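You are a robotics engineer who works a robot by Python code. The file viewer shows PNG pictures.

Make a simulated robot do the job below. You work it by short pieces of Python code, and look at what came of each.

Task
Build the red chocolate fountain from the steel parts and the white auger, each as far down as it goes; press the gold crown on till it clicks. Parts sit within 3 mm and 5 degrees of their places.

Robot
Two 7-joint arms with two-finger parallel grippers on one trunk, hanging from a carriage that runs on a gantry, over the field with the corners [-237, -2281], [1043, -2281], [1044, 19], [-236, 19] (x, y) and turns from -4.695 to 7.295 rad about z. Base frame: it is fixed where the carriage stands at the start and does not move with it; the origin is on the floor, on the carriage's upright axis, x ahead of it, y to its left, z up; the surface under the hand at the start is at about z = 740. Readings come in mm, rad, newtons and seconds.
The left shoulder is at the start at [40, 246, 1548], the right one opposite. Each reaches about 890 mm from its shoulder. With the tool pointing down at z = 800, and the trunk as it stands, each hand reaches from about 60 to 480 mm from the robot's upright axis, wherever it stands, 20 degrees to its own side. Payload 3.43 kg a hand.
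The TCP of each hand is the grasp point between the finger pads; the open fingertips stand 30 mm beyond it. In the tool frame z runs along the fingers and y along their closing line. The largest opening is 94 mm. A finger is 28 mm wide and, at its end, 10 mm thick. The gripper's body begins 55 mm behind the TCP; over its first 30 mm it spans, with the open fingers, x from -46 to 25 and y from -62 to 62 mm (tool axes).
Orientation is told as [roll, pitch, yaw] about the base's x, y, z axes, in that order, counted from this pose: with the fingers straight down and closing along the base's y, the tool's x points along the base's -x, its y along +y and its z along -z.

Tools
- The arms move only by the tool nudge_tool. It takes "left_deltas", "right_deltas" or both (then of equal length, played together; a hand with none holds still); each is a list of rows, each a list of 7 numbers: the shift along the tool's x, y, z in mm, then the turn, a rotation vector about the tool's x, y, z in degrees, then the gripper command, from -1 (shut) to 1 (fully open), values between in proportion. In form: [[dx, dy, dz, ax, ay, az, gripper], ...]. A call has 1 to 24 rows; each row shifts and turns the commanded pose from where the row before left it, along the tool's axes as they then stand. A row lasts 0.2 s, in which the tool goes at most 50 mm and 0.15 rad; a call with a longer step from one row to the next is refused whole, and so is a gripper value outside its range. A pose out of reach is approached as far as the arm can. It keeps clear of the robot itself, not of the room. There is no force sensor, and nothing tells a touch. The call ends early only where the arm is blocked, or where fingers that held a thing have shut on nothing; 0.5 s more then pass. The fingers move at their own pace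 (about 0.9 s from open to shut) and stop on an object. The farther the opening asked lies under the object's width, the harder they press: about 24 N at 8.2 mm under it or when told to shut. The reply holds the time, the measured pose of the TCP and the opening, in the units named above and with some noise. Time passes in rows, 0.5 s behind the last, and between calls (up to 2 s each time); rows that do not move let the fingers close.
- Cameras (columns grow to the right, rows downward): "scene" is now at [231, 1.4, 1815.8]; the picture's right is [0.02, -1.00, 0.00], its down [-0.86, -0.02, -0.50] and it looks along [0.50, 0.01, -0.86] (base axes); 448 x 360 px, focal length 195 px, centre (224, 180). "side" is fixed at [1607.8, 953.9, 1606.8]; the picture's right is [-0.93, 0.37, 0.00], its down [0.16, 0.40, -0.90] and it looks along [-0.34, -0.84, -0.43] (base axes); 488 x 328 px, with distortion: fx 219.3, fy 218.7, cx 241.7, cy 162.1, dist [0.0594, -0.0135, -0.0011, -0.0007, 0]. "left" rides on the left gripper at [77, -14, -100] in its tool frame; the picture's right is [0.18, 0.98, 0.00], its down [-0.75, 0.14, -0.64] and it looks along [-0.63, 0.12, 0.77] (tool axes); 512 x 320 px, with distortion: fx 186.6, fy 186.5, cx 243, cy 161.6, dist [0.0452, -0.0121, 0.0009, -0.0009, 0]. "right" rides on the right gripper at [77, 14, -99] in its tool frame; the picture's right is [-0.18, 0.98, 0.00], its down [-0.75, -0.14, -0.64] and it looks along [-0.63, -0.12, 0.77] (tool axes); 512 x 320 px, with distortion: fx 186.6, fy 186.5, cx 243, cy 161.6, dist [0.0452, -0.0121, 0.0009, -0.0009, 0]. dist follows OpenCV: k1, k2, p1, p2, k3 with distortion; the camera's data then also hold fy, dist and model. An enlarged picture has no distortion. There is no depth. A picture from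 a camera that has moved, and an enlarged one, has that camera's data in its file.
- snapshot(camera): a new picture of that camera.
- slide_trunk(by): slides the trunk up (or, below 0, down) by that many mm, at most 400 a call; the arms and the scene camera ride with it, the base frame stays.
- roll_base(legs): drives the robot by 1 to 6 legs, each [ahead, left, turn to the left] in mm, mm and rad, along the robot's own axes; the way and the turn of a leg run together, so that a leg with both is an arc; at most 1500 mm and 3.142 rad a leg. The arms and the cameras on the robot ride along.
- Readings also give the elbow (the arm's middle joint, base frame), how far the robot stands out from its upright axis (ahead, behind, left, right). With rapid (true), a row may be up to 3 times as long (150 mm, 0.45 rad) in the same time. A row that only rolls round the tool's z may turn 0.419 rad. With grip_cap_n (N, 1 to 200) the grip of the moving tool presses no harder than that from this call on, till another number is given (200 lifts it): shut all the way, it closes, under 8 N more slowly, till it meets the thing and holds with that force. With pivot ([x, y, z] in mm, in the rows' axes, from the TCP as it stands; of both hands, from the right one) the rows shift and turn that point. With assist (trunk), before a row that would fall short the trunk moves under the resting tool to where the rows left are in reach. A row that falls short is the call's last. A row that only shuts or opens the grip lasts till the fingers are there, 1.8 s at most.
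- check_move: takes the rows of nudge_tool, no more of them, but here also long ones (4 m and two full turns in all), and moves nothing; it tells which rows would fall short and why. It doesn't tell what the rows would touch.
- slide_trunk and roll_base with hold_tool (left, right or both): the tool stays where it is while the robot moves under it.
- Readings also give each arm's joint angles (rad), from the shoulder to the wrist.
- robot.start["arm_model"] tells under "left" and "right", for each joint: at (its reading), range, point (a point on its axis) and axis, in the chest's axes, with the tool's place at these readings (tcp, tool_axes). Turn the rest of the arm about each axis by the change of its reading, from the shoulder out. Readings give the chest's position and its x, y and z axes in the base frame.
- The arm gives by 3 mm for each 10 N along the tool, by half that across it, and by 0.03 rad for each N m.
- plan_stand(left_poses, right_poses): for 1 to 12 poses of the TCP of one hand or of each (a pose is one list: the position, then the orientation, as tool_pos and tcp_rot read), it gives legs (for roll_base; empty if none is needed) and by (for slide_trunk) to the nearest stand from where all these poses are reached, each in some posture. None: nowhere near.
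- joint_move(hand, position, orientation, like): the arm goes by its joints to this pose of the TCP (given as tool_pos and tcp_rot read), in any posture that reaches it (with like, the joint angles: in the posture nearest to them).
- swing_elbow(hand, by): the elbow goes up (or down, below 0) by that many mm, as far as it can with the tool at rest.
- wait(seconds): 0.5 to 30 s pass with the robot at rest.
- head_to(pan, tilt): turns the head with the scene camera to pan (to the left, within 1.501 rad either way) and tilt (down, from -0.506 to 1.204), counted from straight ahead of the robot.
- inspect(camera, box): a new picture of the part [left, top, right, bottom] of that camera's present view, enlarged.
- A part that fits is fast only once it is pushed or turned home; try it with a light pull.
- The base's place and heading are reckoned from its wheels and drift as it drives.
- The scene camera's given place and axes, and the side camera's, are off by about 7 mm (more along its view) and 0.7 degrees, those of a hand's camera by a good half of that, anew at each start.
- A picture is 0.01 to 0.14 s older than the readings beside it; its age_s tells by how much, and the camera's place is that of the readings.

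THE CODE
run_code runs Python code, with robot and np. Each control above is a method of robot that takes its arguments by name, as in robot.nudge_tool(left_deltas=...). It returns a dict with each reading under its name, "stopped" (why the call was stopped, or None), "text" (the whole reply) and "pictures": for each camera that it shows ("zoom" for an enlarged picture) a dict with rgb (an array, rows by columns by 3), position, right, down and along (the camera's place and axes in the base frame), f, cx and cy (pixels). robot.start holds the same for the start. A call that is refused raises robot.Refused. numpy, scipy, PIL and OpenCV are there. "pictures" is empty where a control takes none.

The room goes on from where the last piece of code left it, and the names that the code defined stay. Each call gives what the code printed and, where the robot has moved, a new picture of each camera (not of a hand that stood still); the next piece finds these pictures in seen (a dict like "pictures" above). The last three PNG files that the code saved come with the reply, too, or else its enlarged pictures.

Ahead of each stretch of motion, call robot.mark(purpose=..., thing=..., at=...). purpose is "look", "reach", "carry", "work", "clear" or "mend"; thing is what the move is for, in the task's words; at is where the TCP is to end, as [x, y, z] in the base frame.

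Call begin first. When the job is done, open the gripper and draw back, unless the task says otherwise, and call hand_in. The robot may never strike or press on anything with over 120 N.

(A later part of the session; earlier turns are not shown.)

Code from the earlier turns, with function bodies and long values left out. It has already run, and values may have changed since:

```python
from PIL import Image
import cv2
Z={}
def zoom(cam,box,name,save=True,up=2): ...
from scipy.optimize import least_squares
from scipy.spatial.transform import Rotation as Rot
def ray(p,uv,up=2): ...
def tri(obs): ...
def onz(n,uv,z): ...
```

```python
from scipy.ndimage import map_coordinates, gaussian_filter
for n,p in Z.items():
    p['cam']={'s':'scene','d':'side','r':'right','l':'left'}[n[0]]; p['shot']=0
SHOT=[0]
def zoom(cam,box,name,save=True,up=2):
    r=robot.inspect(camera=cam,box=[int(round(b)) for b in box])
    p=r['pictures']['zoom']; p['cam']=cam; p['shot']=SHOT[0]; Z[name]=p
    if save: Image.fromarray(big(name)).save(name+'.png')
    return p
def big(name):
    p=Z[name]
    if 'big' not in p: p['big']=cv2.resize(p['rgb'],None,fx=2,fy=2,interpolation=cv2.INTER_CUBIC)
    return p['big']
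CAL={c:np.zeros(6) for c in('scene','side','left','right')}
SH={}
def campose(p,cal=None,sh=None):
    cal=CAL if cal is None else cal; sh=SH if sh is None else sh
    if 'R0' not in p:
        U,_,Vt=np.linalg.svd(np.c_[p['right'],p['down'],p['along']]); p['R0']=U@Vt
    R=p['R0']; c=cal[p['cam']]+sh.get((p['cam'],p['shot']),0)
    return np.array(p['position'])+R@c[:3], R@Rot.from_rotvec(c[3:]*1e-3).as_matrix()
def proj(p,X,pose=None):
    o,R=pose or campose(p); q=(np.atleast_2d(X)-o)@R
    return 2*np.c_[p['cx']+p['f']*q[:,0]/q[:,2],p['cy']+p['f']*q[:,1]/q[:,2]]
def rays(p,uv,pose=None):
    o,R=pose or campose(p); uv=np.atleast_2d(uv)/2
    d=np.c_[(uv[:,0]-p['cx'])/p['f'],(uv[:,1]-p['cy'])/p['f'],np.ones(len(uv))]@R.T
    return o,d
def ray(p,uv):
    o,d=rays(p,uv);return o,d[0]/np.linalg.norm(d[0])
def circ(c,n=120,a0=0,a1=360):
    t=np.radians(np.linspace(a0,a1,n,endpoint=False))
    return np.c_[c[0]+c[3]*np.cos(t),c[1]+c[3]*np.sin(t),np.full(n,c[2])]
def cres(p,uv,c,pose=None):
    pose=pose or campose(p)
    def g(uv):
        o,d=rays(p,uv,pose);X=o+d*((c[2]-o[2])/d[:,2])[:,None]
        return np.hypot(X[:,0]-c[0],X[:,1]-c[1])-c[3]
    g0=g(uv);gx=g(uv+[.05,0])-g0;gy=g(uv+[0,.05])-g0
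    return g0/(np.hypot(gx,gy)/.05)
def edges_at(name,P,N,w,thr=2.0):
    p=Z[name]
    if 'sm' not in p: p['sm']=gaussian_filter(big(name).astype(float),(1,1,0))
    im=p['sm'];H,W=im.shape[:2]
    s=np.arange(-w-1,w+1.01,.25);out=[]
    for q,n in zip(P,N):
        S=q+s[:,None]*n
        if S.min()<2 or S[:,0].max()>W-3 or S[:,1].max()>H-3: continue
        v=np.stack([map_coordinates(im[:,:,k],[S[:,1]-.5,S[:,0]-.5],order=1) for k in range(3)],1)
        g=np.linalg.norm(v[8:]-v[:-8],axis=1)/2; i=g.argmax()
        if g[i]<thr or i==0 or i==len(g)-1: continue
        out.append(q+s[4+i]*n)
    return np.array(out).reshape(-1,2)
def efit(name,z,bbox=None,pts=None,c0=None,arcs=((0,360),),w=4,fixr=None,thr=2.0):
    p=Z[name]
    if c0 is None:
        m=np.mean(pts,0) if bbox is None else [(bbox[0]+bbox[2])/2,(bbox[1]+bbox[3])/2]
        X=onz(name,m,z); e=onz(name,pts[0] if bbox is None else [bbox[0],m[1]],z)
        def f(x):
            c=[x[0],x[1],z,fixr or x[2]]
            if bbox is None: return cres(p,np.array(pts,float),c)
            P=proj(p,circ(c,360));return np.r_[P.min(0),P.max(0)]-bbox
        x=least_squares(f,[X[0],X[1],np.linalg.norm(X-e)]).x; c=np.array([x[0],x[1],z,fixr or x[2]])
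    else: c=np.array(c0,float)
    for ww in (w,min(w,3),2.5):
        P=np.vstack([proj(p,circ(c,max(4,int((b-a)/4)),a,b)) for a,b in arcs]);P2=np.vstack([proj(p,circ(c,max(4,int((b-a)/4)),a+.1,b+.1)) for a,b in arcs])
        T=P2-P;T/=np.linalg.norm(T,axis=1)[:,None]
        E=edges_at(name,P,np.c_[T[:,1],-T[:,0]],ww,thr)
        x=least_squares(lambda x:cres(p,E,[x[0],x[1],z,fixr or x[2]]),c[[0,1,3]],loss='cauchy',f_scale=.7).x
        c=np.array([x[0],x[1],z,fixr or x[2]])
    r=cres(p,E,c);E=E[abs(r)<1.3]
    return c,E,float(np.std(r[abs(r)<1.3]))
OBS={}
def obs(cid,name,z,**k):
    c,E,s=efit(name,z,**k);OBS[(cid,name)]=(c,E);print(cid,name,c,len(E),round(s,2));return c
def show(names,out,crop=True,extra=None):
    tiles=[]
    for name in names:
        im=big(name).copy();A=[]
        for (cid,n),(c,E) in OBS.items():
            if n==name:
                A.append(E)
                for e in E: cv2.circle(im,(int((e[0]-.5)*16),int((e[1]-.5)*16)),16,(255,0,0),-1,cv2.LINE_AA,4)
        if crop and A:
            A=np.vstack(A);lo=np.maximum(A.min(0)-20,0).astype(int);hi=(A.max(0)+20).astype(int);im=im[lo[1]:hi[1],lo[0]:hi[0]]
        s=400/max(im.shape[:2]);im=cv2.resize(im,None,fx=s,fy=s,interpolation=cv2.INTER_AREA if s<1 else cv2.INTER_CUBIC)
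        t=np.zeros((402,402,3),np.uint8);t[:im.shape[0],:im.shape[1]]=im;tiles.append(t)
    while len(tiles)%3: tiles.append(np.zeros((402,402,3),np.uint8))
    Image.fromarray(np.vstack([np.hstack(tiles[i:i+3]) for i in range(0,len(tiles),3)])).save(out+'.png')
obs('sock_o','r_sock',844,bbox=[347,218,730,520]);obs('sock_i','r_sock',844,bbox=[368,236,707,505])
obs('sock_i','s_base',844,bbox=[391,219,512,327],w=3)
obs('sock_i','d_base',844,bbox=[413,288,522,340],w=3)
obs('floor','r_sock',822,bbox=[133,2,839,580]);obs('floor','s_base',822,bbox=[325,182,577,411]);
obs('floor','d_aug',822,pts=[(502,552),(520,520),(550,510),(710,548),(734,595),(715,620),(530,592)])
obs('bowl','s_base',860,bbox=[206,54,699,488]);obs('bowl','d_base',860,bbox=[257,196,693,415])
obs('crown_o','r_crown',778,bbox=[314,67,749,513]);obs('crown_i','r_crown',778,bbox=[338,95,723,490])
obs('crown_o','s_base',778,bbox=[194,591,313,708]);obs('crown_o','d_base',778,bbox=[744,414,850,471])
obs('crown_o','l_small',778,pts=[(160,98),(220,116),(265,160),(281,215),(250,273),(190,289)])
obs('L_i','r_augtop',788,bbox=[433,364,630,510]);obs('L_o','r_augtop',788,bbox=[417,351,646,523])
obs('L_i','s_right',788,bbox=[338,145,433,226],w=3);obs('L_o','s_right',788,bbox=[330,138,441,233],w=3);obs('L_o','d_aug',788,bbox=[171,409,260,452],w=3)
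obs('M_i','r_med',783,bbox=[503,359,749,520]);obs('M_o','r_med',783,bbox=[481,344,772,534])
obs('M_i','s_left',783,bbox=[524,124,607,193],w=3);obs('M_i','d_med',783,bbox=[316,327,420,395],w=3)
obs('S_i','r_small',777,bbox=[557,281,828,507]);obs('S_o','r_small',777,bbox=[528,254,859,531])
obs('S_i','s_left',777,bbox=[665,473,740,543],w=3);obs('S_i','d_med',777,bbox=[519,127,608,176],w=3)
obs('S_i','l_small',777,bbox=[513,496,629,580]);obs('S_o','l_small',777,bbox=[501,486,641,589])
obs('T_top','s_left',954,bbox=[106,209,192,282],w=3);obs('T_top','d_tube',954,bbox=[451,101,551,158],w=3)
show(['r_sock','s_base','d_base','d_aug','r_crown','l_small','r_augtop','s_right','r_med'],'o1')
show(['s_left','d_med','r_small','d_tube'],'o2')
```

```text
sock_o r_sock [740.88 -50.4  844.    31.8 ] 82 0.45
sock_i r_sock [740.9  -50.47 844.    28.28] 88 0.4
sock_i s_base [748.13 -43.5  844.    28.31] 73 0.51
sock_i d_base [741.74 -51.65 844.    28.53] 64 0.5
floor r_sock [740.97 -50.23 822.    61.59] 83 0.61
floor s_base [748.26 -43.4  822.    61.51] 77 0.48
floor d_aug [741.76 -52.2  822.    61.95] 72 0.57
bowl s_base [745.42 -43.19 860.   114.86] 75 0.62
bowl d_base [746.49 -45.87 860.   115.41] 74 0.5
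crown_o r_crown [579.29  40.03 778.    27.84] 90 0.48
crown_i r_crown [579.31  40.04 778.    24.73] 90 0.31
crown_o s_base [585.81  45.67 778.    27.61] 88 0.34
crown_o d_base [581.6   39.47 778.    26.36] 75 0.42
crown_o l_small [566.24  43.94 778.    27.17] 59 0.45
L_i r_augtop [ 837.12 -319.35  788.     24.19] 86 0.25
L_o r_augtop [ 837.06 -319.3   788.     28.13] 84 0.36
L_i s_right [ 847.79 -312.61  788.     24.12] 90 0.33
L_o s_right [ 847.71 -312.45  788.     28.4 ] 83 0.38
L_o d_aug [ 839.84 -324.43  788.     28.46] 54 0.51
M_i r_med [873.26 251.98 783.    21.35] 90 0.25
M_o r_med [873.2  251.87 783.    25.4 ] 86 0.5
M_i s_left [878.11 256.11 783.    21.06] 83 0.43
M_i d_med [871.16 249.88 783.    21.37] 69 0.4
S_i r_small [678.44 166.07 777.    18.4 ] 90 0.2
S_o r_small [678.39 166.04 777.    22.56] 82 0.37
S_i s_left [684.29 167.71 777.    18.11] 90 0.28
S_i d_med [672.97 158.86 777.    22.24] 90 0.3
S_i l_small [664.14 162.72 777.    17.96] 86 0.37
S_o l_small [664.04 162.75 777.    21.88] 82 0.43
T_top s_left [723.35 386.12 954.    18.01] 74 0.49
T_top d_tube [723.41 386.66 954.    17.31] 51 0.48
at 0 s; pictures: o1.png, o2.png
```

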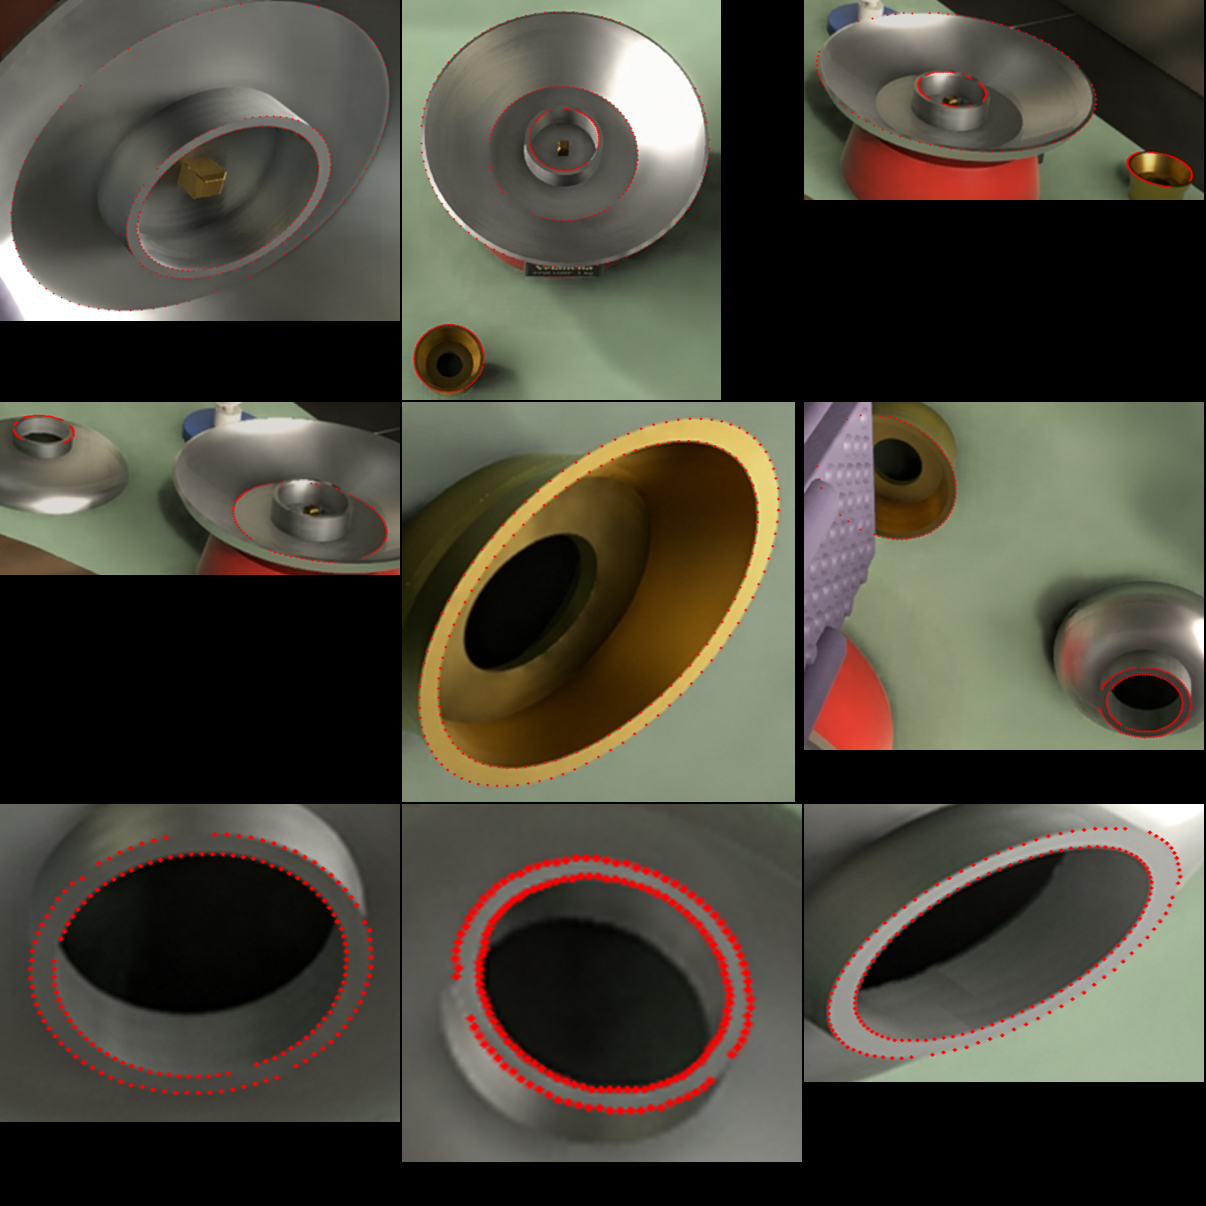

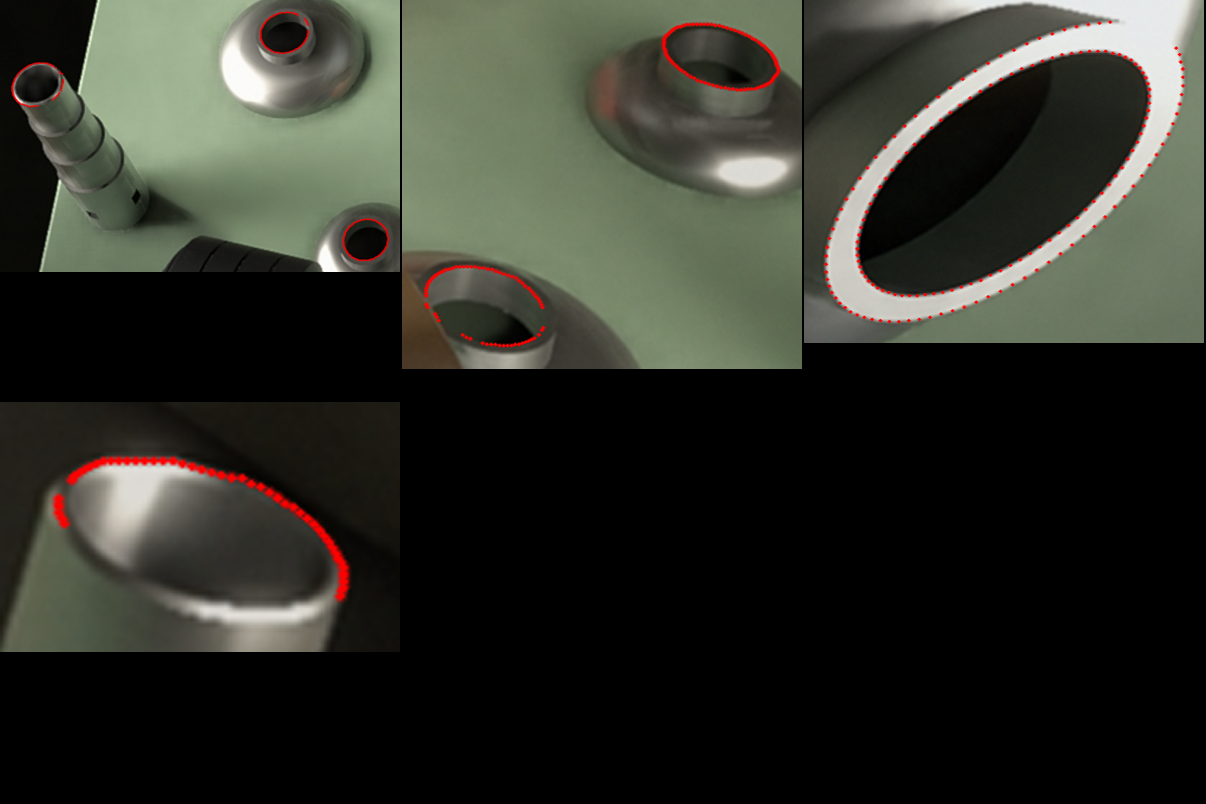

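```python
OBS[('S_o','d_med')]=OBS.pop(('S_i','d_med'))
zoom('right',[140,125,226,179],'r_f1',False);zoom('right',[275,108,361,162],'r_f2',False)
zoom('left',[130,92,216,146],'l_f1',False);zoom('left',[265,115,351,169],'l_f2',False)
Image.fromarray(np.vstack([big('r_f1'),big('r_f2')])).save('rf.png')
Image.fromarray(np.vstack([big('l_f1'),big('l_f2')])).save('lf.png')
zoom('left',[0,145,90,201],'l_large',False);zoom('left',[0,85,86,139],'l_aug',False)
Image.fromarray(np.vstack([big('l_large'),big('l_aug')])).save('lg.png')
```

```text
at 0 s; pictures: rf.png, lf.png, lg.png
```

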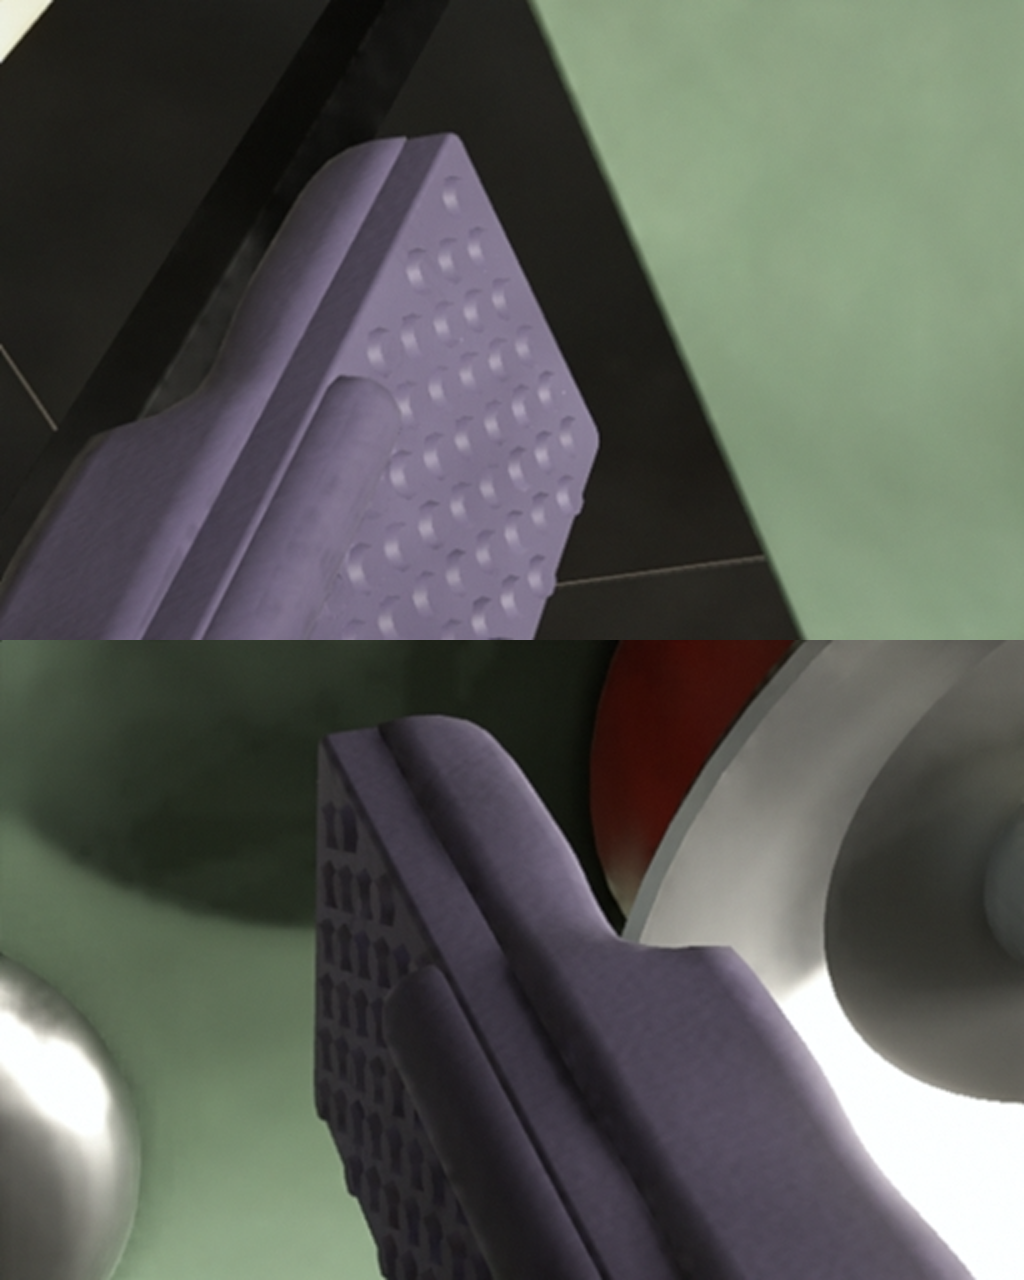

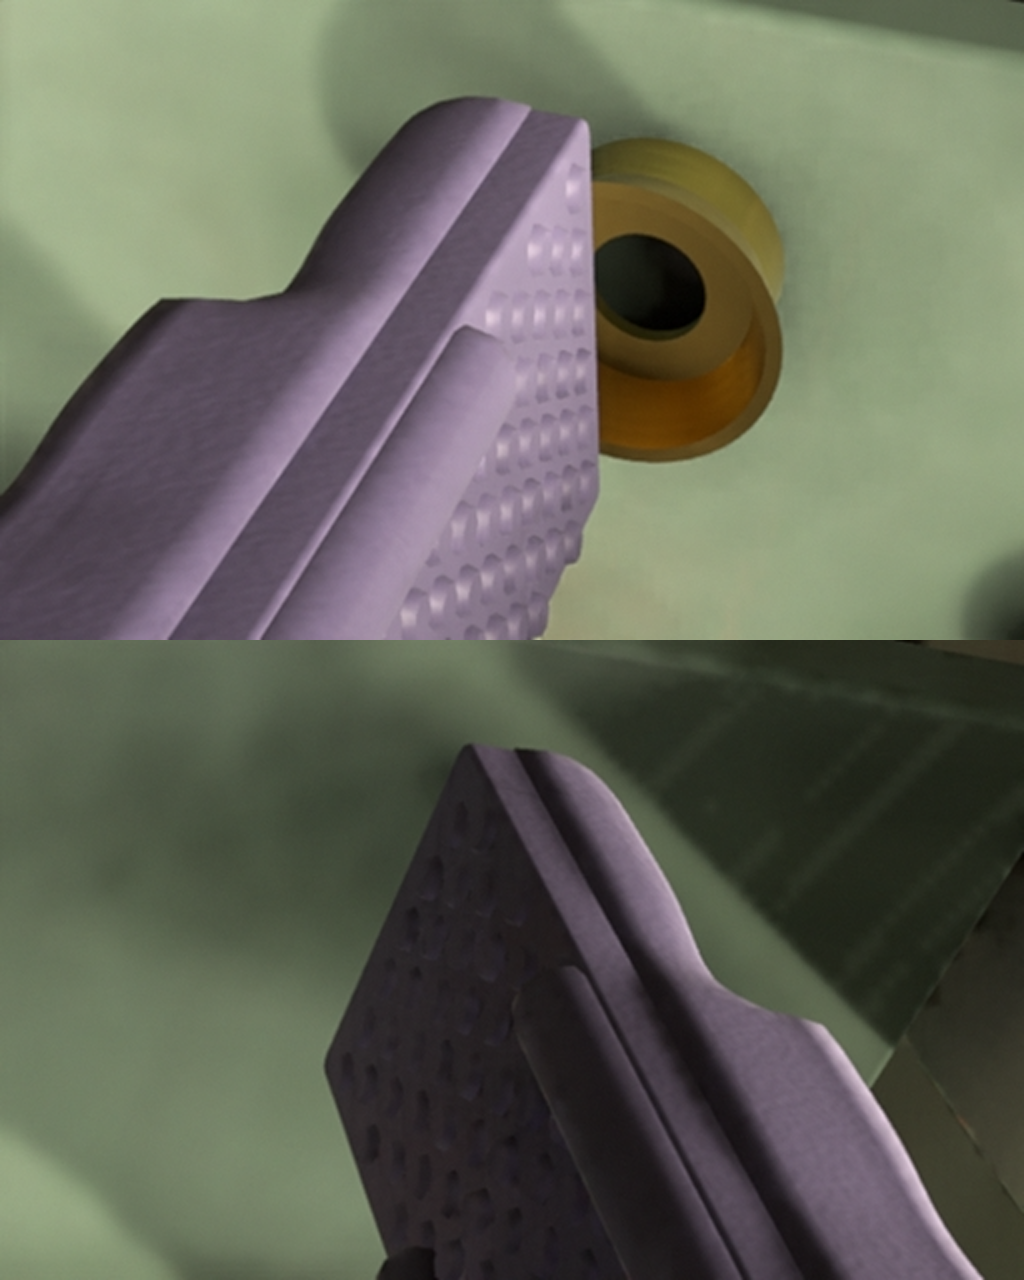

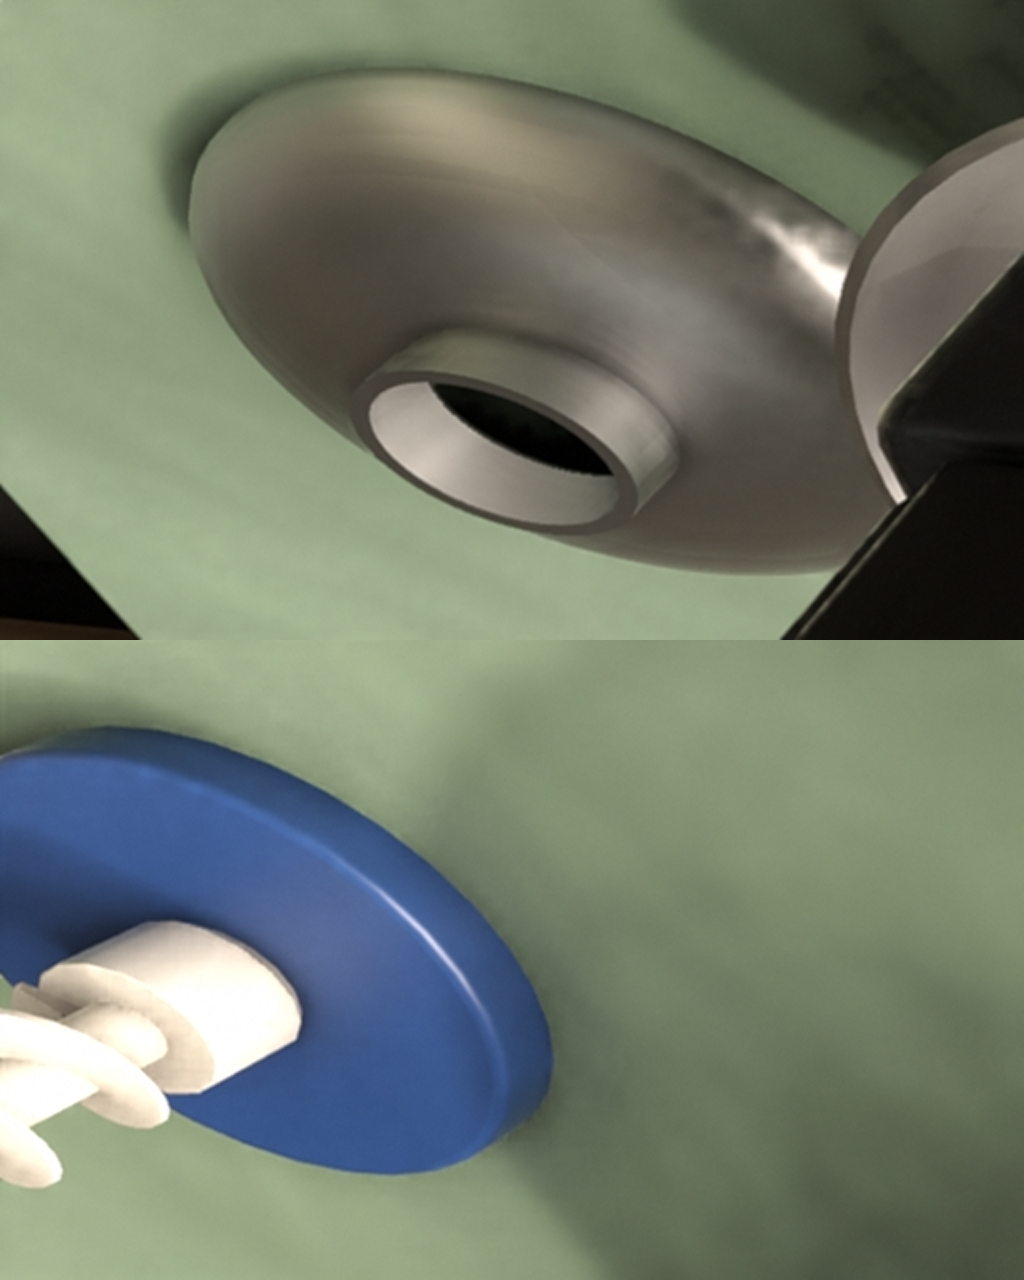

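```python
obs('L_i','l_large',788,bbox=[369,381,620,526]);obs('L_o','l_large',788,bbox=[351,371,638,537])
R00=np.diag([-1.,1,-1])
def rpy2R(r): return Rot.from_euler('xyz',r).as_matrix()@R00
def R2rpy(R): return Rot.from_matrix(R@R00.T).as_euler('xyz')
ST=dict(robot.start); READ={0:dict(ST)}
def tool(h,rd=None):
    rd=rd or ST; return np.array(rd[h+'_tool_pos']),rpy2R(rd[h+'_tcp_rot'])
for h in('left','right'):
    t,R=tool(h);print(h,R.T@(robot.start['pictures'][h]['position']-t))
# finger corners: (picture, hand, sx, sy, uv)
FC=[('r_f1','right',1,-1,(456,131)),('r_f1','right',-1,-1,(601,438)),('r_f2','right',1,1,(320,94)),('r_f2','right',-1,1,(314,470)),
('l_f1','left',1,-1,(587,118)),('l_f1','left',-1,-1,(600,497)),('l_f2','left',1,1,(469,100)),('l_f2','left',-1,1,(323,425)),
('d_lhand','left',-1,-1,(225,528)),('d_lhand','left',1,-1,(258,521)),('d_rhand','right',-1,-1,(222,518)),('d_rhand','right',1,-1,(257,516))]
CM={'sock_o':('B','zsock'),'sock_i':('B','zsock'),'floor':('B','zfloor'),'crown_o':('C','zC'),'crown_i':('C','zC'),'L_i':('L','zL'),'L_o':('L','zL'),
'M_i':('M','zM'),'M_o':('M','zM'),'S_i':('S','zS'),'S_o':('S','zS'),'T_top':('T','zT')}
SKIP={('crown_o','d_base'),('T_top','d_tube')}
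PAR={'fw':12.,'fy':0.}
PRI={'fy':(0,.7),'zT':(954,3)}
def cof(cid,P=None):
    P=P or PAR;o,z=CM[cid];return np.array([P['x'+o],P['y'+o],P[z],P['r'+cid]])
def BA(verbose=True):
    use=[(k,v) for k,v in OBS.items() if k[0] in CM and k not in SKIP]
    for (cid,n),(c,E) in use:
        o,z=CM[cid]
        for k,v in zip(('x'+o,'y'+o,z,'r'+cid),c): PAR.setdefault(k,v)
    keys=list(PAR);cams=list(CAL)
    shots=sorted({(Z[n]['cam'],Z[n]['shot']) for (cid,n),_ in use if Z[n]['cam']!='side'})
    def unpack(x):
        P=dict(zip(keys,x));i=len(keys)
        cal={c:x[i+6*j:i+6*j+6] for j,c in enumerate(cams)};i+=24
        sh={s:x[i+6*j:i+6*j+6] for j,s in enumerate(shots)}
        return P,cal,sh
    def f(x,det=False):
        P,cal,sh=unpack(x);r=[];ps={}
        for (cid,n),(c,E) in use:
            if n not in ps: ps[n]=campose(Z[n],cal,sh)
            E=E[::3];e=cres(Z[n],E,cof(cid,P),ps[n]);r.append(e*np.sqrt(6/len(E)))
            if det and np.sqrt(np.mean(e**2))>1: print('  ',cid,n,round(float(np.sqrt(np.mean(e**2))),2))
        for n,h,sx,sy,uv in FC:
            rd=READ[Z[n]['shot']];t,R=tool(h,rd)
            e=proj(Z[n],t+R@[sx*P['fw'],sy*(rd[h+'_opening']/2+P['fy']),30],campose(Z[n],cal,{}))[0]-uv
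            r.append(e/(3. if Z[n]['cam'] in('side','scene') else 5.))
            if det and abs(e).max()>3: print('  ',n,e)
        for c in cams: r.append(cal[c]/(np.array([5,5,8,9,9,9]) if c in('scene','side') else np.array([2.5,2.5,4,5,5,5])))
        for s in shots: r.append(sh[s]/np.array([.4,.4,.4,1,1,1]))
        for k,(m,s) in PRI.items(): r.append([(P[k]-m)/s])
        return np.concatenate(r)
    x0=np.r_[[PAR[k] for k in keys],np.concatenate([CAL[c] for c in cams]),np.concatenate([SH.get(s,np.zeros(6)) for s in shots])]
    s=least_squares(f,x0,method='lm');P,cal,sh=unpack(s.x);PAR.update(P);CAL.update(cal);SH.update(sh)
    sd=np.sqrt(np.diag(np.linalg.pinv(s.jac.T@s.jac)))
    if verbose:
        f(s.x,True);print('cost',s.cost);print(', '.join(f'{k}={PAR[k]:.1f}({sd[i]:.1f})' for i,k in enumerate(keys)));print(CAL);print(SH)
BA()
```

```text
L_i l_large [ 819.14 -307.34  788.     23.7 ] 88 0.41
L_o l_large [ 819.05 -307.19  788.     27.53] 80 0.42
left [ 75.9  -14.5  -98.28]
right [ 78.69  14.98 -98.59]
   r_f1 [1.7  4.49]
   r_f2 [-0.57  3.8 ]
   r_f2 [ -0.09 -10.63]
   l_f1 [ 1.59 -4.  ]
   l_f2 [-0.34  4.29]
   d_rhand [ 0.43 -3.22]
cost 27.429195957403902
fw=13.8(0.2), fy=0.5(0.3), xB=737.1(0.8), yB=-46.6(0.6), zsock=838.1(0.9), rsock_o=32.0(0.1), rsock_i=28.4(0.1), zfloor=816.2(0.9), rfloor=61.9(0.1), xC=574.0(0.7), yC=44.0(0.5), zC=771.5(0.9), rcrown_o=28.0(0.1), rcrown_i=24.9(0.1), xL=835.2(1.0), yL=-317.2(0.7), zL=781.7(1.1), rL_i=24.4(0.1), rL_o=28.4(0.1), xM=866.7(1.1), yM=254.4(0.9), zM=778.1(1.1), rM_i=21.3(0.1), rM_o=25.4(0.1), xS=671.3(0.8), yS=166.1(0.6), zS=774.6(1.0), rS_i=18.3(0.1), rS_o=22.4(0.1), xT=712.3(2.0), yT=384.2(1.7), zT=954.0(3.0), rT_top=18.0(0.2)
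{'scene': array([  2.92,  -0.1 ,  -7.75, -10.8 ,  -0.32,   3.22]), 'side': array([ 0.47,  2.85,  4.04, -3.5 ,  4.12, -2.66]), 'left': array([ 1.43,  2.97, -1.96, -2.86,  1.94, -0.61]), 'right': array([ 1.88, -4.67, -1.14,  1.8 , -0.79, -4.8 ])}
{('left', 0): array([ 0.03,  0.02,  0.01, -0.  ,  0.13, -0.25]), ('right', 0): array([-0.02,  0.04, -0.09, -0.08, -0.12,  0.13]), ('scene', 0): array([ 0.02, -0.  , -0.02, -0.13, -0.  ,  0.04])}
at 0 s; pictures: none, as the robot has not moved
```

```python
FC[3]=('r_f2','right',-1,1,(314,460));PRI={'fy':(0,.7),'fw':(14,.2)};SKIP={('crown_o','d_base')}
BA()
def onaxis(name,uv,ax):
    o,d=ray(Z[name],uv);t=((np.array(ax)-o[:2])@d[:2])/(d[:2]@d[:2]);X=o+t*d
    return round(X[2],1),round(float(np.cross(np.r_[d[:2]/np.linalg.norm(d[:2]),0],np.r_[X[:2]-ax,0])[2]),1)
def zr(name,pts,ax,z0,r0):
    return least_squares(lambda x:cres(Z[name],np.array(pts,float),[ax[0],ax[1],x[0],x[1]]),[z0,r0]).x
AX=lambda o:np.array([PAR['x'+o],PAR['y'+o]])
for a,b in [((440,150),(540,187)),((400,243),(521,282)),((368,315),(498,368)),((330,425),(467,487))]:
    print(onaxis('d_tube',a,AX('T')),onaxis('d_tube',b,AX('T')))
print('steps',zr('d_tube',[(415,206),(450,240),(490,250),(530,235)],AX('T'),900,20),zr('d_tube',[(382,280),(420,324),(470,337),(511,320)],AX('T'),860,23),zr('d_tube',[(350,358),(390,409),(445,428),(491,406)],AX('T'),820,26),zr('d_tube',[(308,500),(345,551),(400,568),(446,548)],AX('T'),740,26))
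print('L rim',zr('r_augtop',[(204,330),(842,300),(520,584),(330,125),(720,110)],AX('L'),740,80),'collar foot',zr('l_large',[(450,329),(560,350),(640,400),(679,460)],AX('L'),770,28),'bore foot',zr('r_augtop',[(440,432),(480,464),(525,473),(580,460),(620,415)],AX('L'),770,24))
print('M rim',zr('r_med',[(139,470),(330,584),(690,89),(863,220),(400,180)],AX('M'),740,60),'collar foot',zr('r_med',[(431,465),(500,370),(650,310)],AX('M'),770,25),'bore foot',zr('r_med',[(515,476),(580,453),(640,412),(673,368)],AX('M'),770,21))
print('S rim',zr('r_small',[(201,490),(360,610),(720,44),(880,190),(400,180)],AX('S'),740,45),'collar foot',zr('r_small',[(463,450),(540,320),(710,237)],AX('S'),760,22),'bore foot',zr('r_small',[(565,474),(640,437),(700,375),(737,305)],AX('S'),760,18))
print('crown foot',zr('r_crown',[(219,360),(270,230),(350,150),(440,111)],AX('C'),740,22),'hole',zr('r_crown',[(369,335),(410,372),(500,206),(529,245)],AX('C'),758,10),'floor',zr('r_crown',[(350,433),(440,418),(540,330),(592,210)],AX('C'),758,19),'knee',zr('r_crown',[(284,370),(320,270),(400,180),(480,125)],AX('C'),758,22))
A,_=tri([('r_augtop',(560,285)),('d_aug',(534,94))]);print('auger top',A,_)
print('hub',zr('l_aug',[(170,281),(240,305),(301,375)],A[:2],750,12),zr('l_aug',[(41,338),(90,325),(170,365),(215,435),(190,453)],A[:2],770,12))
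print('stem',onaxis('r_augtop',(484,160),A[:2]),onaxis('r_augtop',(609,150),A[:2]),onaxis('r_augtop',(494,275),A[:2]),onaxis('r_augtop',(626,262),A[:2]),'flight',onaxis('r_augtop',(435,65),A[:2]),onaxis('r_augtop',(642,95),A[:2]))
print('stand',efit('r_augfoot',748,pts=[(303,340),(340,465),(440,535),(620,510),(718,320),(690,220)],arcs=((-100,100),))[0])
print('peg',tri([('r_sock',(511,331)),('s_base',(450,281)),('d_base',(466,331))]))
print('bowl',zr('s_base',[(206,260),(450,54),(699,280),(450,488)],AX('B'),850,115))
print('sock floor',zr('r_sock',[(400,443),(480,432),(570,380),(625,290)],AX('B'),816,27))
zoom('scene',[0,60,448,360],'s_wide')
```

```text
r_f2 [-0.07 -3.6 ]
   l_f1 [ 1.18 -3.64]
   l_f2 [0.08 3.79]
cost 28.911370460265932
fw=13.8(0.1), fy=0.6(0.3), xB=737.1(0.8), yB=-46.5(0.5), zsock=838.4(0.9), rsock_o=32.0(0.1), rsock_i=28.4(0.1), zfloor=816.4(0.9), rfloor=61.9(0.1), xC=574.0(0.7), yC=44.1(0.5), zC=771.9(0.9), rcrown_o=28.0(0.1), rcrown_i=24.9(0.1), xL=835.3(1.0), yL=-317.2(0.7), zL=781.9(1.1), rL_i=24.4(0.1), rL_o=28.4(0.1), xM=866.8(1.1), yM=254.5(0.9), zM=778.4(1.1), rM_i=21.3(0.1), rM_o=25.4(0.1), xS=671.3(0.8), yS=166.2(0.6), zS=774.9(1.0), rS_i=18.3(0.1), rS_o=22.4(0.1), xT=716.2(1.1), yT=387.9(0.9), zT=947.0(1.1), rT_top=17.9(0.2)
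{'scene': array([  2.28,   0.39,  -8.35, -10.25,   0.14,   3.18]), 'side': array([-0.48,  3.07,  4.47, -3.46,  4.72, -3.36]), 'left': array([ 1.39,  2.99, -2.34, -3.22,  2.17, -0.41]), 'right': array([ 1.91, -4.47, -1.6 ,  1.77, -0.97, -4.4 ])}
{('left', 0): array([ 0.05,  0.04,  0.04, -0.05,  0.16, -0.22]), ('right', 0): array([-0.03, -0.  , -0.08, -0.03, -0.14, -0.08]), ('scene', 0): array([ 0.01,  0.  , -0.02, -0.13,  0.  ,  0.04])}
(np.float64(929.0), 17.8) (np.float64(927.5), -18.2)
(np.float64(880.1), 21.7) (np.float64(881.9), -22.2)
(np.float64(840.6), 25.2) (np.float64(838.2), -23.9)
(np.float64(779.5), 26.9) (np.float64(775.5), -26.8)
steps [903.08  20.51] [861.67  23.52] [817.38  26.38] [739.84  26.74]
L rim [743.64  84.31] collar foot [768.86  28.88] bore foot [765.87  24.31]
M rim [743.24  68.  ] collar foot [765.19  25.44] bore foot [762.12  21.25]
S rim [742.72  49.39] collar foot [761.16  22.27] bore foot [757.1   19.66]
crown foot [739.9   22.32] hole [756.02  10.82] floor [755.13  19.6 ] knee [756.63  22.57]
auger top [ 635.74 -301.73  986.95] [0.0, 0.0]
hub [754.65  12.  ] [772.68  12.36]
stem (np.float64(958.2), -7.8) (np.float64(960.0), 8.4) (np.float64(983.7), -7.8) (np.float64(984.6), 8.2) flight (np.float64(933.9), -13.5) (np.float64(949.1), 13.8)
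stand [ 637.11 -301.79  748.     42.17]
peg (array([736.03, -46.09, 827.98]), [2.3, 1.8, 0.6])
bowl [851.78 115.2 ]
sock floor [818.14  26.59]
at 0 s; pictures: s_wide.png
```

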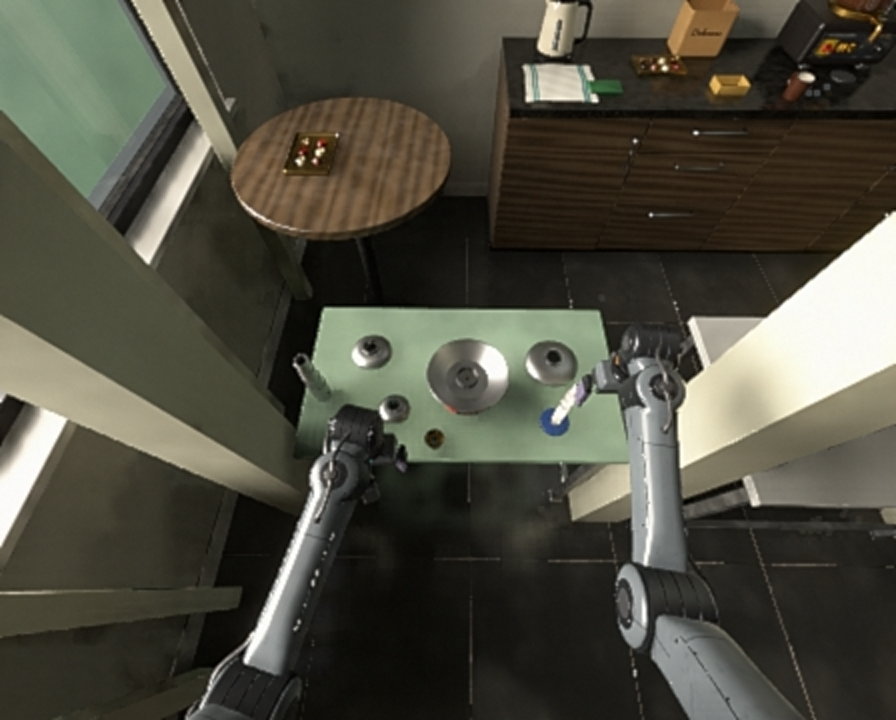

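```python
print('right pillar',onz('s_wide',(573,521),0),onz('s_wide',(570,490),0),'left',onz('s_wide',(305,517),0))
def vline(obs):
    A=[];b=[]
    for n,uv in obs:
        o,d=ray(Z[n],uv);nn=np.array([-d[1],d[0]]);nn/=np.linalg.norm(nn);A.append(nn);b.append(nn@o[:2])
    return np.linalg.lstsq(np.array(A),np.array(b),rcond=None)[0]
print('right pillar edges',vline([('s_wide',(896,185)),('d_robot',(310,300))]),vline([('s_wide',(896,380)),('d_robot',(390,150))]))
for uv in [(0,113),(150,270),(0,315),(200,455),(0,385)]:
    o,d=ray(Z['s_wide'],uv);print(uv,o,d[:2]/np.linalg.norm(d[:2]))
o,d=ray(Z['d_robot'],(790,430));print(o,d[:2]/np.linalg.norm(d[:2]))
print('left pillar far corner',vline([('s_wide',(0,113)),('d_robot',(790,430))]))
AM=robot.start['arm_model']
def fk(h,q):
    m=AM[h];R=np.eye(3);t=np.zeros(3);pts=[]
    for i in range(7):
        p=np.array(m['point'][i]);pts.append(R@p+t)
        Ri=Rot.from_rotvec(np.array(m['axis'][i])*(q[i]-m['at'][i])).as_matrix()
        t=t+R@(p-Ri@p);R=R@Ri
    return R@m['tcp']+t,R@np.array(m['tool_axes']).T,np.array(pts)
def ik(h,pos,R,chest,q0=None,wq=.5):
    m=AM[h];q0=np.array(m['at'] if q0 is None else q0);lo,hi=np.array(m['range']).T
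    def f(q):
        p,Rr,_=fk(h,q);return np.r_[p+chest-pos,300*Rot.from_matrix(Rr@R.T).as_rotvec(),wq*(q-q0)]
    s=least_squares(f,np.clip(q0,lo+.06,hi-.06),bounds=(lo+.05,hi-.05))
    return s.x,np.linalg.norm(s.fun[:6]),fk(h,s.x)[2][3]+chest
def ori(yaw=0,tilt=0): # tilt>0: fingers point forward
    return Rot.from_euler('yz',[-tilt,yaw],degrees=True).as_matrix()@R00
for bx in (150,200,250):
  print('base',bx)
  for nm,h,p,R,dz in [('tube','left',[716,388,940],ori(),-150),('tubeP','left',[737,-46,1016],ori(-20),-150),('aug','right',[636,-302,995],ori(),0),('augUp','right',[737,-46,1280],ori(20),0),('augDn','right',[737,-46,1055],ori(20),0),
    ('L','right',[818,-317,795],ori(0,58),-150),('Lup','right',[720,-46,1090],ori(15,58),-150),('M','left',[850,254,790],ori(0,45),-150),('S','left',[671,166,793],ori(),-150),('C','left',[574,44,775],ori(-20),-150),('Cup','left',[737,-46,1100],ori(-20),-150)]:
    q,e,el=ik(h,np.array(p),R,np.array([bx,0,1547+dz]));print(nm,q,round(e,1),el)
```

```text
right pillar [ 467.09 -537.53    0.  ] [ 597.51 -542.44    0.  ] left [464.2  630.72   0.  ]
right pillar edges [ 639.56 -518.36] [ 450.69 -544.73]
(0, 113) [ 226.49   -0.98 1822.84] [0.66 0.75]
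(150, 270) [ 226.49   -0.98 1822.84] [0.66 0.75]
(0, 315) [ 226.49   -0.98 1822.84] [0.45 0.9 ]
(200, 455) [ 226.49   -0.98 1822.84] [0.39 0.92]
(0, 385) [ 226.49   -0.98 1822.84] [0.34 0.94]
[1607.23  951.21 1602.1 ] [-0.9  -0.44]
left pillar far corner [656.38 487.53]
base 150
tube [ 0.46  0.12  0.27  1.23 -0.13 -1.71 -0.16] 0.0 [ 367.03  293.74 1110.37]
tubeP [ 0.71 -0.34 -0.36  0.97 -0.03 -1.74  0.17] 0.0 [ 418.51  124.48 1176.26]
aug [ 0.17  0.02  0.12  1.39  0.01 -1.56 -0.13] 0.0 [ 277.8  -257.11 1218.47]
augUp [ 0.72 -0.24 -0.26  1.27  0.   -1.96  0.  ] 35.7 [ 428.69 -158.89 1320.81]
augDn [ 0.59 -0.2  -0.29  0.91  0.03 -1.53 -0.03] 0.0 [ 398.78 -168.55 1289.83]
L [ 0.46  0.06  0.23  0.57 -0.17 -0.03 -0.16] 0.0 [ 367.36 -273.13 1107.9 ]
Lup [ 0.11 -0.03 -0.47  1.9   0.3  -1.   -0.12] 0.0 [ 255.66 -222.09 1064.04]
M [ 0.75  0.01  0.07  0.18 -0.01 -0.14 -0.07] 4.1 [ 442.86  250.25 1169.39]
S [ 0.33 -0.05 -0.16  1.03 -0.02 -1.37  0.18] 0.0 [ 328.68  224.2  1087.1 ]
C [ 0.15 -0.07 -0.48  1.2  -0.03 -1.37  0.16] 0.0 [ 267.25  207.42 1067.93]
Cup [ 0.77 -0.35 -0.36  1.1   0.04 -1.93  0.11] 0.0 [ 429.72  119.2  1191.67]
base 200
tube [ 0.31  0.08  0.31  1.46 -0.1  -1.78 -0.22] 0.0 [ 372.35  282.59 1085.69]
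tubeP [ 0.54 -0.3  -0.44  1.23 -0.04 -1.85  0.21] 0.0 [ 429.71  133.77 1137.91]
aug [ 0.02  0.    0.14  1.57  0.   -1.59 -0.14] 0.0 [ 277.77 -251.54 1208.91]
augUp [ 0.54 -0.2  -0.33  1.52  0.   -1.96  0.03] 61.4 [ 435.15 -167.63 1279.6 ]
augDn [ 0.41 -0.16 -0.35  1.19  0.03 -1.63  0.01] 0.0 [ 400.71 -181.12 1254.27]
L [ 0.24  0.01  0.27  0.9  -0.2  -0.14 -0.15] 0.0 [ 348.46 -259.01 1074.77]
Lup [ 0.02  0.04 -0.58  2.04  0.47 -1.01 -0.2 ] 0.0 [ 272.04 -241.75 1058.31]
M [ 0.39  0.09 -0.18  0.79 -0.01 -0.38  0.21] 0.0 [ 396.88  271.63 1096.17]
S [ 0.16 -0.03 -0.18  1.26 -0.01 -1.42  0.19] 0.0 [ 324.57  230.87 1067.81]
C [ 0.02 -0.01 -0.54  1.37 -0.01 -1.39  0.2 ] 0.0 [ 274.7   225.55 1059.18]
Cup [ 0.62 -0.33 -0.43  1.31 -0.   -1.96  0.18] 21.9 [ 446.91  124.53 1155.88]
base 250
tube [ 0.18  0.04  0.35  1.64 -0.08 -1.83 -0.27] 0.0 [ 378.45  271.15 1069.42]
tubeP [ 0.41 -0.26 -0.51  1.44 -0.04 -1.92  0.26] 0.0 [ 443.13  143.71 1110.99]
aug [-0.12 -0.02  0.16  1.72 -0.01 -1.6  -0.16] 0.0 [ 278.74 -244.32 1206.96]
augUp [ 0.37 -0.16 -0.39  1.75  0.   -1.96  0.07] 79.7 [ 436.26 -180.72 1246.87]
augDn [ 0.27 -0.12 -0.41  1.4   0.02 -1.69  0.06] 0.0 [ 406.43 -194.26 1231.56]
L [ 0.07 -0.02  0.29  1.12 -0.23 -0.19 -0.14] 0.0 [ 343.23 -249.18 1060.97]
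Lup [-0.11  0.03 -0.65  2.17  0.65 -0.97 -0.38] 0.0 [ 278.41 -238.72 1057.05]
M [ 0.2   0.12 -0.17  1.06 -0.   -0.46  0.21] 0.0 [ 385.83  281.24 1072.43]
S [ 0.01 -0.   -0.21  1.44  0.   -1.45  0.2 ] 0.0 [ 324.02  238.84 1058.56]
C [-0.08  0.05 -0.62  1.5   0.03 -1.4   0.24] 0.0 [ 287.47  246.18 1056.78]
Cup [ 0.47 -0.29 -0.51  1.51 -0.   -1.96  0.23] 43.9 [ 458.44  136.08 1122.67]
at 0 s; pictures: none, as the robot has not moved
```

```python
t,R=tool('right');o,d=ray(Z['r_f1'],(338,377));o=R.T@(o-t);d=R.T@d;print('rib',o+d*(-47-o[1])/d[1])
for bx,by in ((120,0),(130,-20),(140,-40)):
  print('base',bx,by)
  for nm,h,p,R,dz in [('tubeUp','left',[716,388,1065],ori(),-100),('tube','left',[716,388,935],ori(),-100),('tubeMid','left',[735,200,1065],ori(),-100),('tubeP','left',[737,-46,1012],ori(-20),-100),('aug','right',[636,-302,997],ori(),-100),('augMid','right',[720,-120,1280],ori(20),0),('augUp','right',[737,-46,1280],ori(20),0),('augDn','right',[737,-46,1060],ori(20),0),
    ('L','right',[822,-317,798],ori(0,55),-220),('Lup','right',[724,-46,1120],ori(15,55),-220),('Ldn','right',[724,-46,928],ori(15,55),-220),('M','left',[853,254,795],ori(0,55),-220),('Mup','left',[724,-46,1120],ori(-20,55),-220),('S','left',[671,166,793],ori(),-220),('C','left',[574,44,775],ori(-20),-220),('Cup','left',[737,-46,1110],ori(-20),-220),('Cup','right',[737,-46,1110],ori(20),-220)]:
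    q,e,el=ik(h,np.array(p),R,np.array([bx,by,1547+dz]));print(nm,q,round(e,1),el)
```

```text
rib [ 14.12 -47.     2.77]
base 120 0
tubeUp [ 0.59  0.13  0.24  1.24 -0.09 -1.85 -0.18] 0.0 [ 371.92  298.18 1185.96]
tube [ 0.58  0.16  0.21  0.89 -0.16 -1.49 -0.1 ] 0.0 [ 368.83  306.3  1185.21]
tubeMid [ 0.61 -0.05 -0.06  1.23 -0.01 -1.84  0.09] 0.0 [ 379.87  228.3  1187.98]
tubeP [ 0.9  -0.35 -0.3   0.52 -0.19 -1.46  0.29] 0.0 [ 424.51  121.05 1273.43]
aug [ 0.27  0.03  0.11  1.54  0.01 -1.82 -0.12] 0.0 [ 280.49 -260.64 1129.15]
augMid [ 0.71 -0.15 -0.17  1.31  0.   -1.96 -0.13] 40.9 [ 401.02 -191.93 1313.08]
augUp [ 0.82 -0.25 -0.23  1.13  0.   -1.96 -0.02] 16.4 [ 419.26 -156.29 1345.86]
augDn [ 0.73 -0.23 -0.25  0.7   0.04 -1.46 -0.05] 0.0 [ 400.9  -160.98 1322.36]
L [ 0.44  0.02  0.25  0.86 -0.15 -0.36 -0.15] 0.0 [ 332.19 -260.89 1033.93]
Lup [ 0.39 -0.   -0.47  1.91  0.19 -1.32  0.06] 0.0 [ 313.65 -230.99 1023.82]
Ldn [ 0.12 -0.13 -0.33  1.61  0.16 -0.8  -0.14] 0.0 [ 230.1  -192.63  998.41]
M [ 0.58  0.08 -0.2   0.64  0.   -0.25  0.21] 0.0 [ 370.63  267.1  1060.63]
Mup [ 0.51 -0.03 -0.65  1.77  0.14 -1.29  0.24] 0.0 [ 347.02  216.24 1044.37]
S [ 0.38 -0.06 -0.14  1.15 -0.01 -1.54  0.17] 0.0 [ 315.39  222.21 1025.28]
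C [ 0.19 -0.09 -0.44  1.35 -0.06 -1.56  0.16] 0.0 [ 250.6   203.32 1001.87]
Cup [ 0.99 -0.35 -0.43  0.95  0.42 -1.96 -0.21] 19.8 [ 437.11  117.43 1177.38]
Cup [ 0.92 -0.27 -0.2   1.06  0.   -1.96 -0.02] 41.6 [ 437.63 -149.92 1155.52]
base 130 -20
tubeUp [ 0.57  0.15  0.28  1.27 -0.1  -1.86 -0.22] 0.0 [ 376.36  284.81 1182.92]
tube [ 0.56  0.18  0.25  0.92 -0.18 -1.5  -0.13] 0.0 [ 371.67  293.22 1181.31]
tubeMid [ 0.58 -0.03 -0.03  1.29 -0.02 -1.87  0.06] 0.0 [ 380.69  215.96 1180.05]
tubeP [ 0.77 -0.32 -0.31  0.74 -0.04 -1.56  0.13] 0.0 [ 412.39  111.27 1237.73]
aug [ 0.24  0.02  0.07  1.59  0.02 -1.83 -0.09] 0.0 [ 279.76 -275.48 1125.1 ]
augMid [ 0.69 -0.17 -0.2   1.34  0.   -1.96 -0.09] 43.8 [ 404.57 -203.89 1308.56]
augUp [ 0.8  -0.27 -0.25  1.15  0.   -1.96  0.02] 18.2 [ 424.36 -167.46 1343.76]
augDn [ 0.71 -0.25 -0.28  0.72  0.05 -1.47 -0.02] 0.0 [ 404.52 -172.95 1318.83]
L [ 0.39 -0.01  0.21  0.94 -0.12 -0.38 -0.14] 0.0 [ 327.33 -270.43 1025.36]
Lup [ 0.42  0.04 -0.58  1.92  0.26 -1.33  0.11] 0.0 [ 332.28 -263.29 1027.98]
Ldn [ 0.12 -0.12 -0.4   1.61  0.24 -0.79 -0.14] 0.0 [ 237.66 -211.86  998.02]
M [ 0.53  0.11 -0.16  0.73 -0.03 -0.28  0.2 ] 0.0 [ 365.9   258.93 1050.76]
Mup [ 0.46 -0.01 -0.61  1.84  0.1  -1.31  0.23] 0.0 [ 344.1   205.09 1035.45]
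S [ 0.34 -0.04 -0.11  1.21 -0.03 -1.56  0.14] 0.0 [ 312.93  209.66 1018.69]
C [ 0.14 -0.06 -0.41  1.42 -0.07 -1.57  0.14] 0.0 [245.43 193.39 996.87]
Cup [ 0.96 -0.35 -0.34  0.99  0.2  -1.96 -0.06] 27.2 [ 444.14   99.9  1169.99]
Cup [ 0.91 -0.3  -0.23  1.07  0.   -1.96  0.02] 43.5 [ 442.52 -160.41 1152.94]
base 140 -40
tubeUp [ 0.56  0.17  0.31  1.29 -0.1  -1.87 -0.25] 0.0 [ 381.27  271.46 1180.56]
tube [ 0.54  0.19  0.29  0.94 -0.19 -1.51 -0.15] 0.0 [ 375.25  280.13 1178.36]
tubeMid [ 0.54 -0.01 -0.    1.34 -0.02 -1.88  0.03] 0.0 [ 381.88  203.2  1173.15]
tubeP [ 0.69 -0.28 -0.32  0.89 -0.05 -1.62  0.12] 0.0 [ 407.6   104.56 1215.43]
aug [ 0.2   0.01  0.02  1.63  0.03 -1.84 -0.05] 0.0 [ 279.56 -291.12 1121.7 ]
augMid [ 0.66 -0.19 -0.23  1.36  0.   -1.96 -0.05] 46.2 [ 408.42 -215.94 1304.84]
augUp [ 0.79 -0.3  -0.28  1.15  0.   -1.96  0.06] 19.4 [ 429.59 -178.62 1342.33]
augDn [ 0.69 -0.28 -0.31  0.74  0.06 -1.47  0.  ] 0.0 [ 408.85 -184.76 1316.58]
L [ 0.34 -0.03  0.17  1.01 -0.08 -0.39 -0.13] 0.0 [ 323.52 -281.06 1018.57]
Lup [ 0.46  0.08 -0.68  1.92  0.31 -1.35  0.17] 0.0 [ 353.56 -293.62 1034.47]
Ldn [ 0.12 -0.12 -0.48  1.61  0.31 -0.79 -0.14] 0.0 [ 246.36 -230.05  998.06]
M [ 0.48  0.14 -0.13  0.79 -0.07 -0.3   0.2 ] 0.0 [ 362.85  249.73 1043.41]
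Mup [ 0.41  0.   -0.56  1.91  0.06 -1.32  0.22] 0.0 [ 339.49  190.85 1026.86]
S [ 0.3  -0.02 -0.07  1.27 -0.04 -1.57  0.11] 0.0 [ 311.06  196.24 1013.19]
C [ 0.09 -0.04 -0.37  1.48 -0.09 -1.58  0.11] 0.0 [240.33 182.26 993.02]
Cup [ 0.91 -0.34 -0.26  1.05 -0.   -1.96  0.08] 40.9 [ 448.05   84.81 1156.21]
Cup [ 0.89 -0.32 -0.25  1.08  0.   -1.96  0.06] 44.9 [ 447.49 -170.9  1151.18]
at 0 s; pictures: none, as the robot has not moved
```

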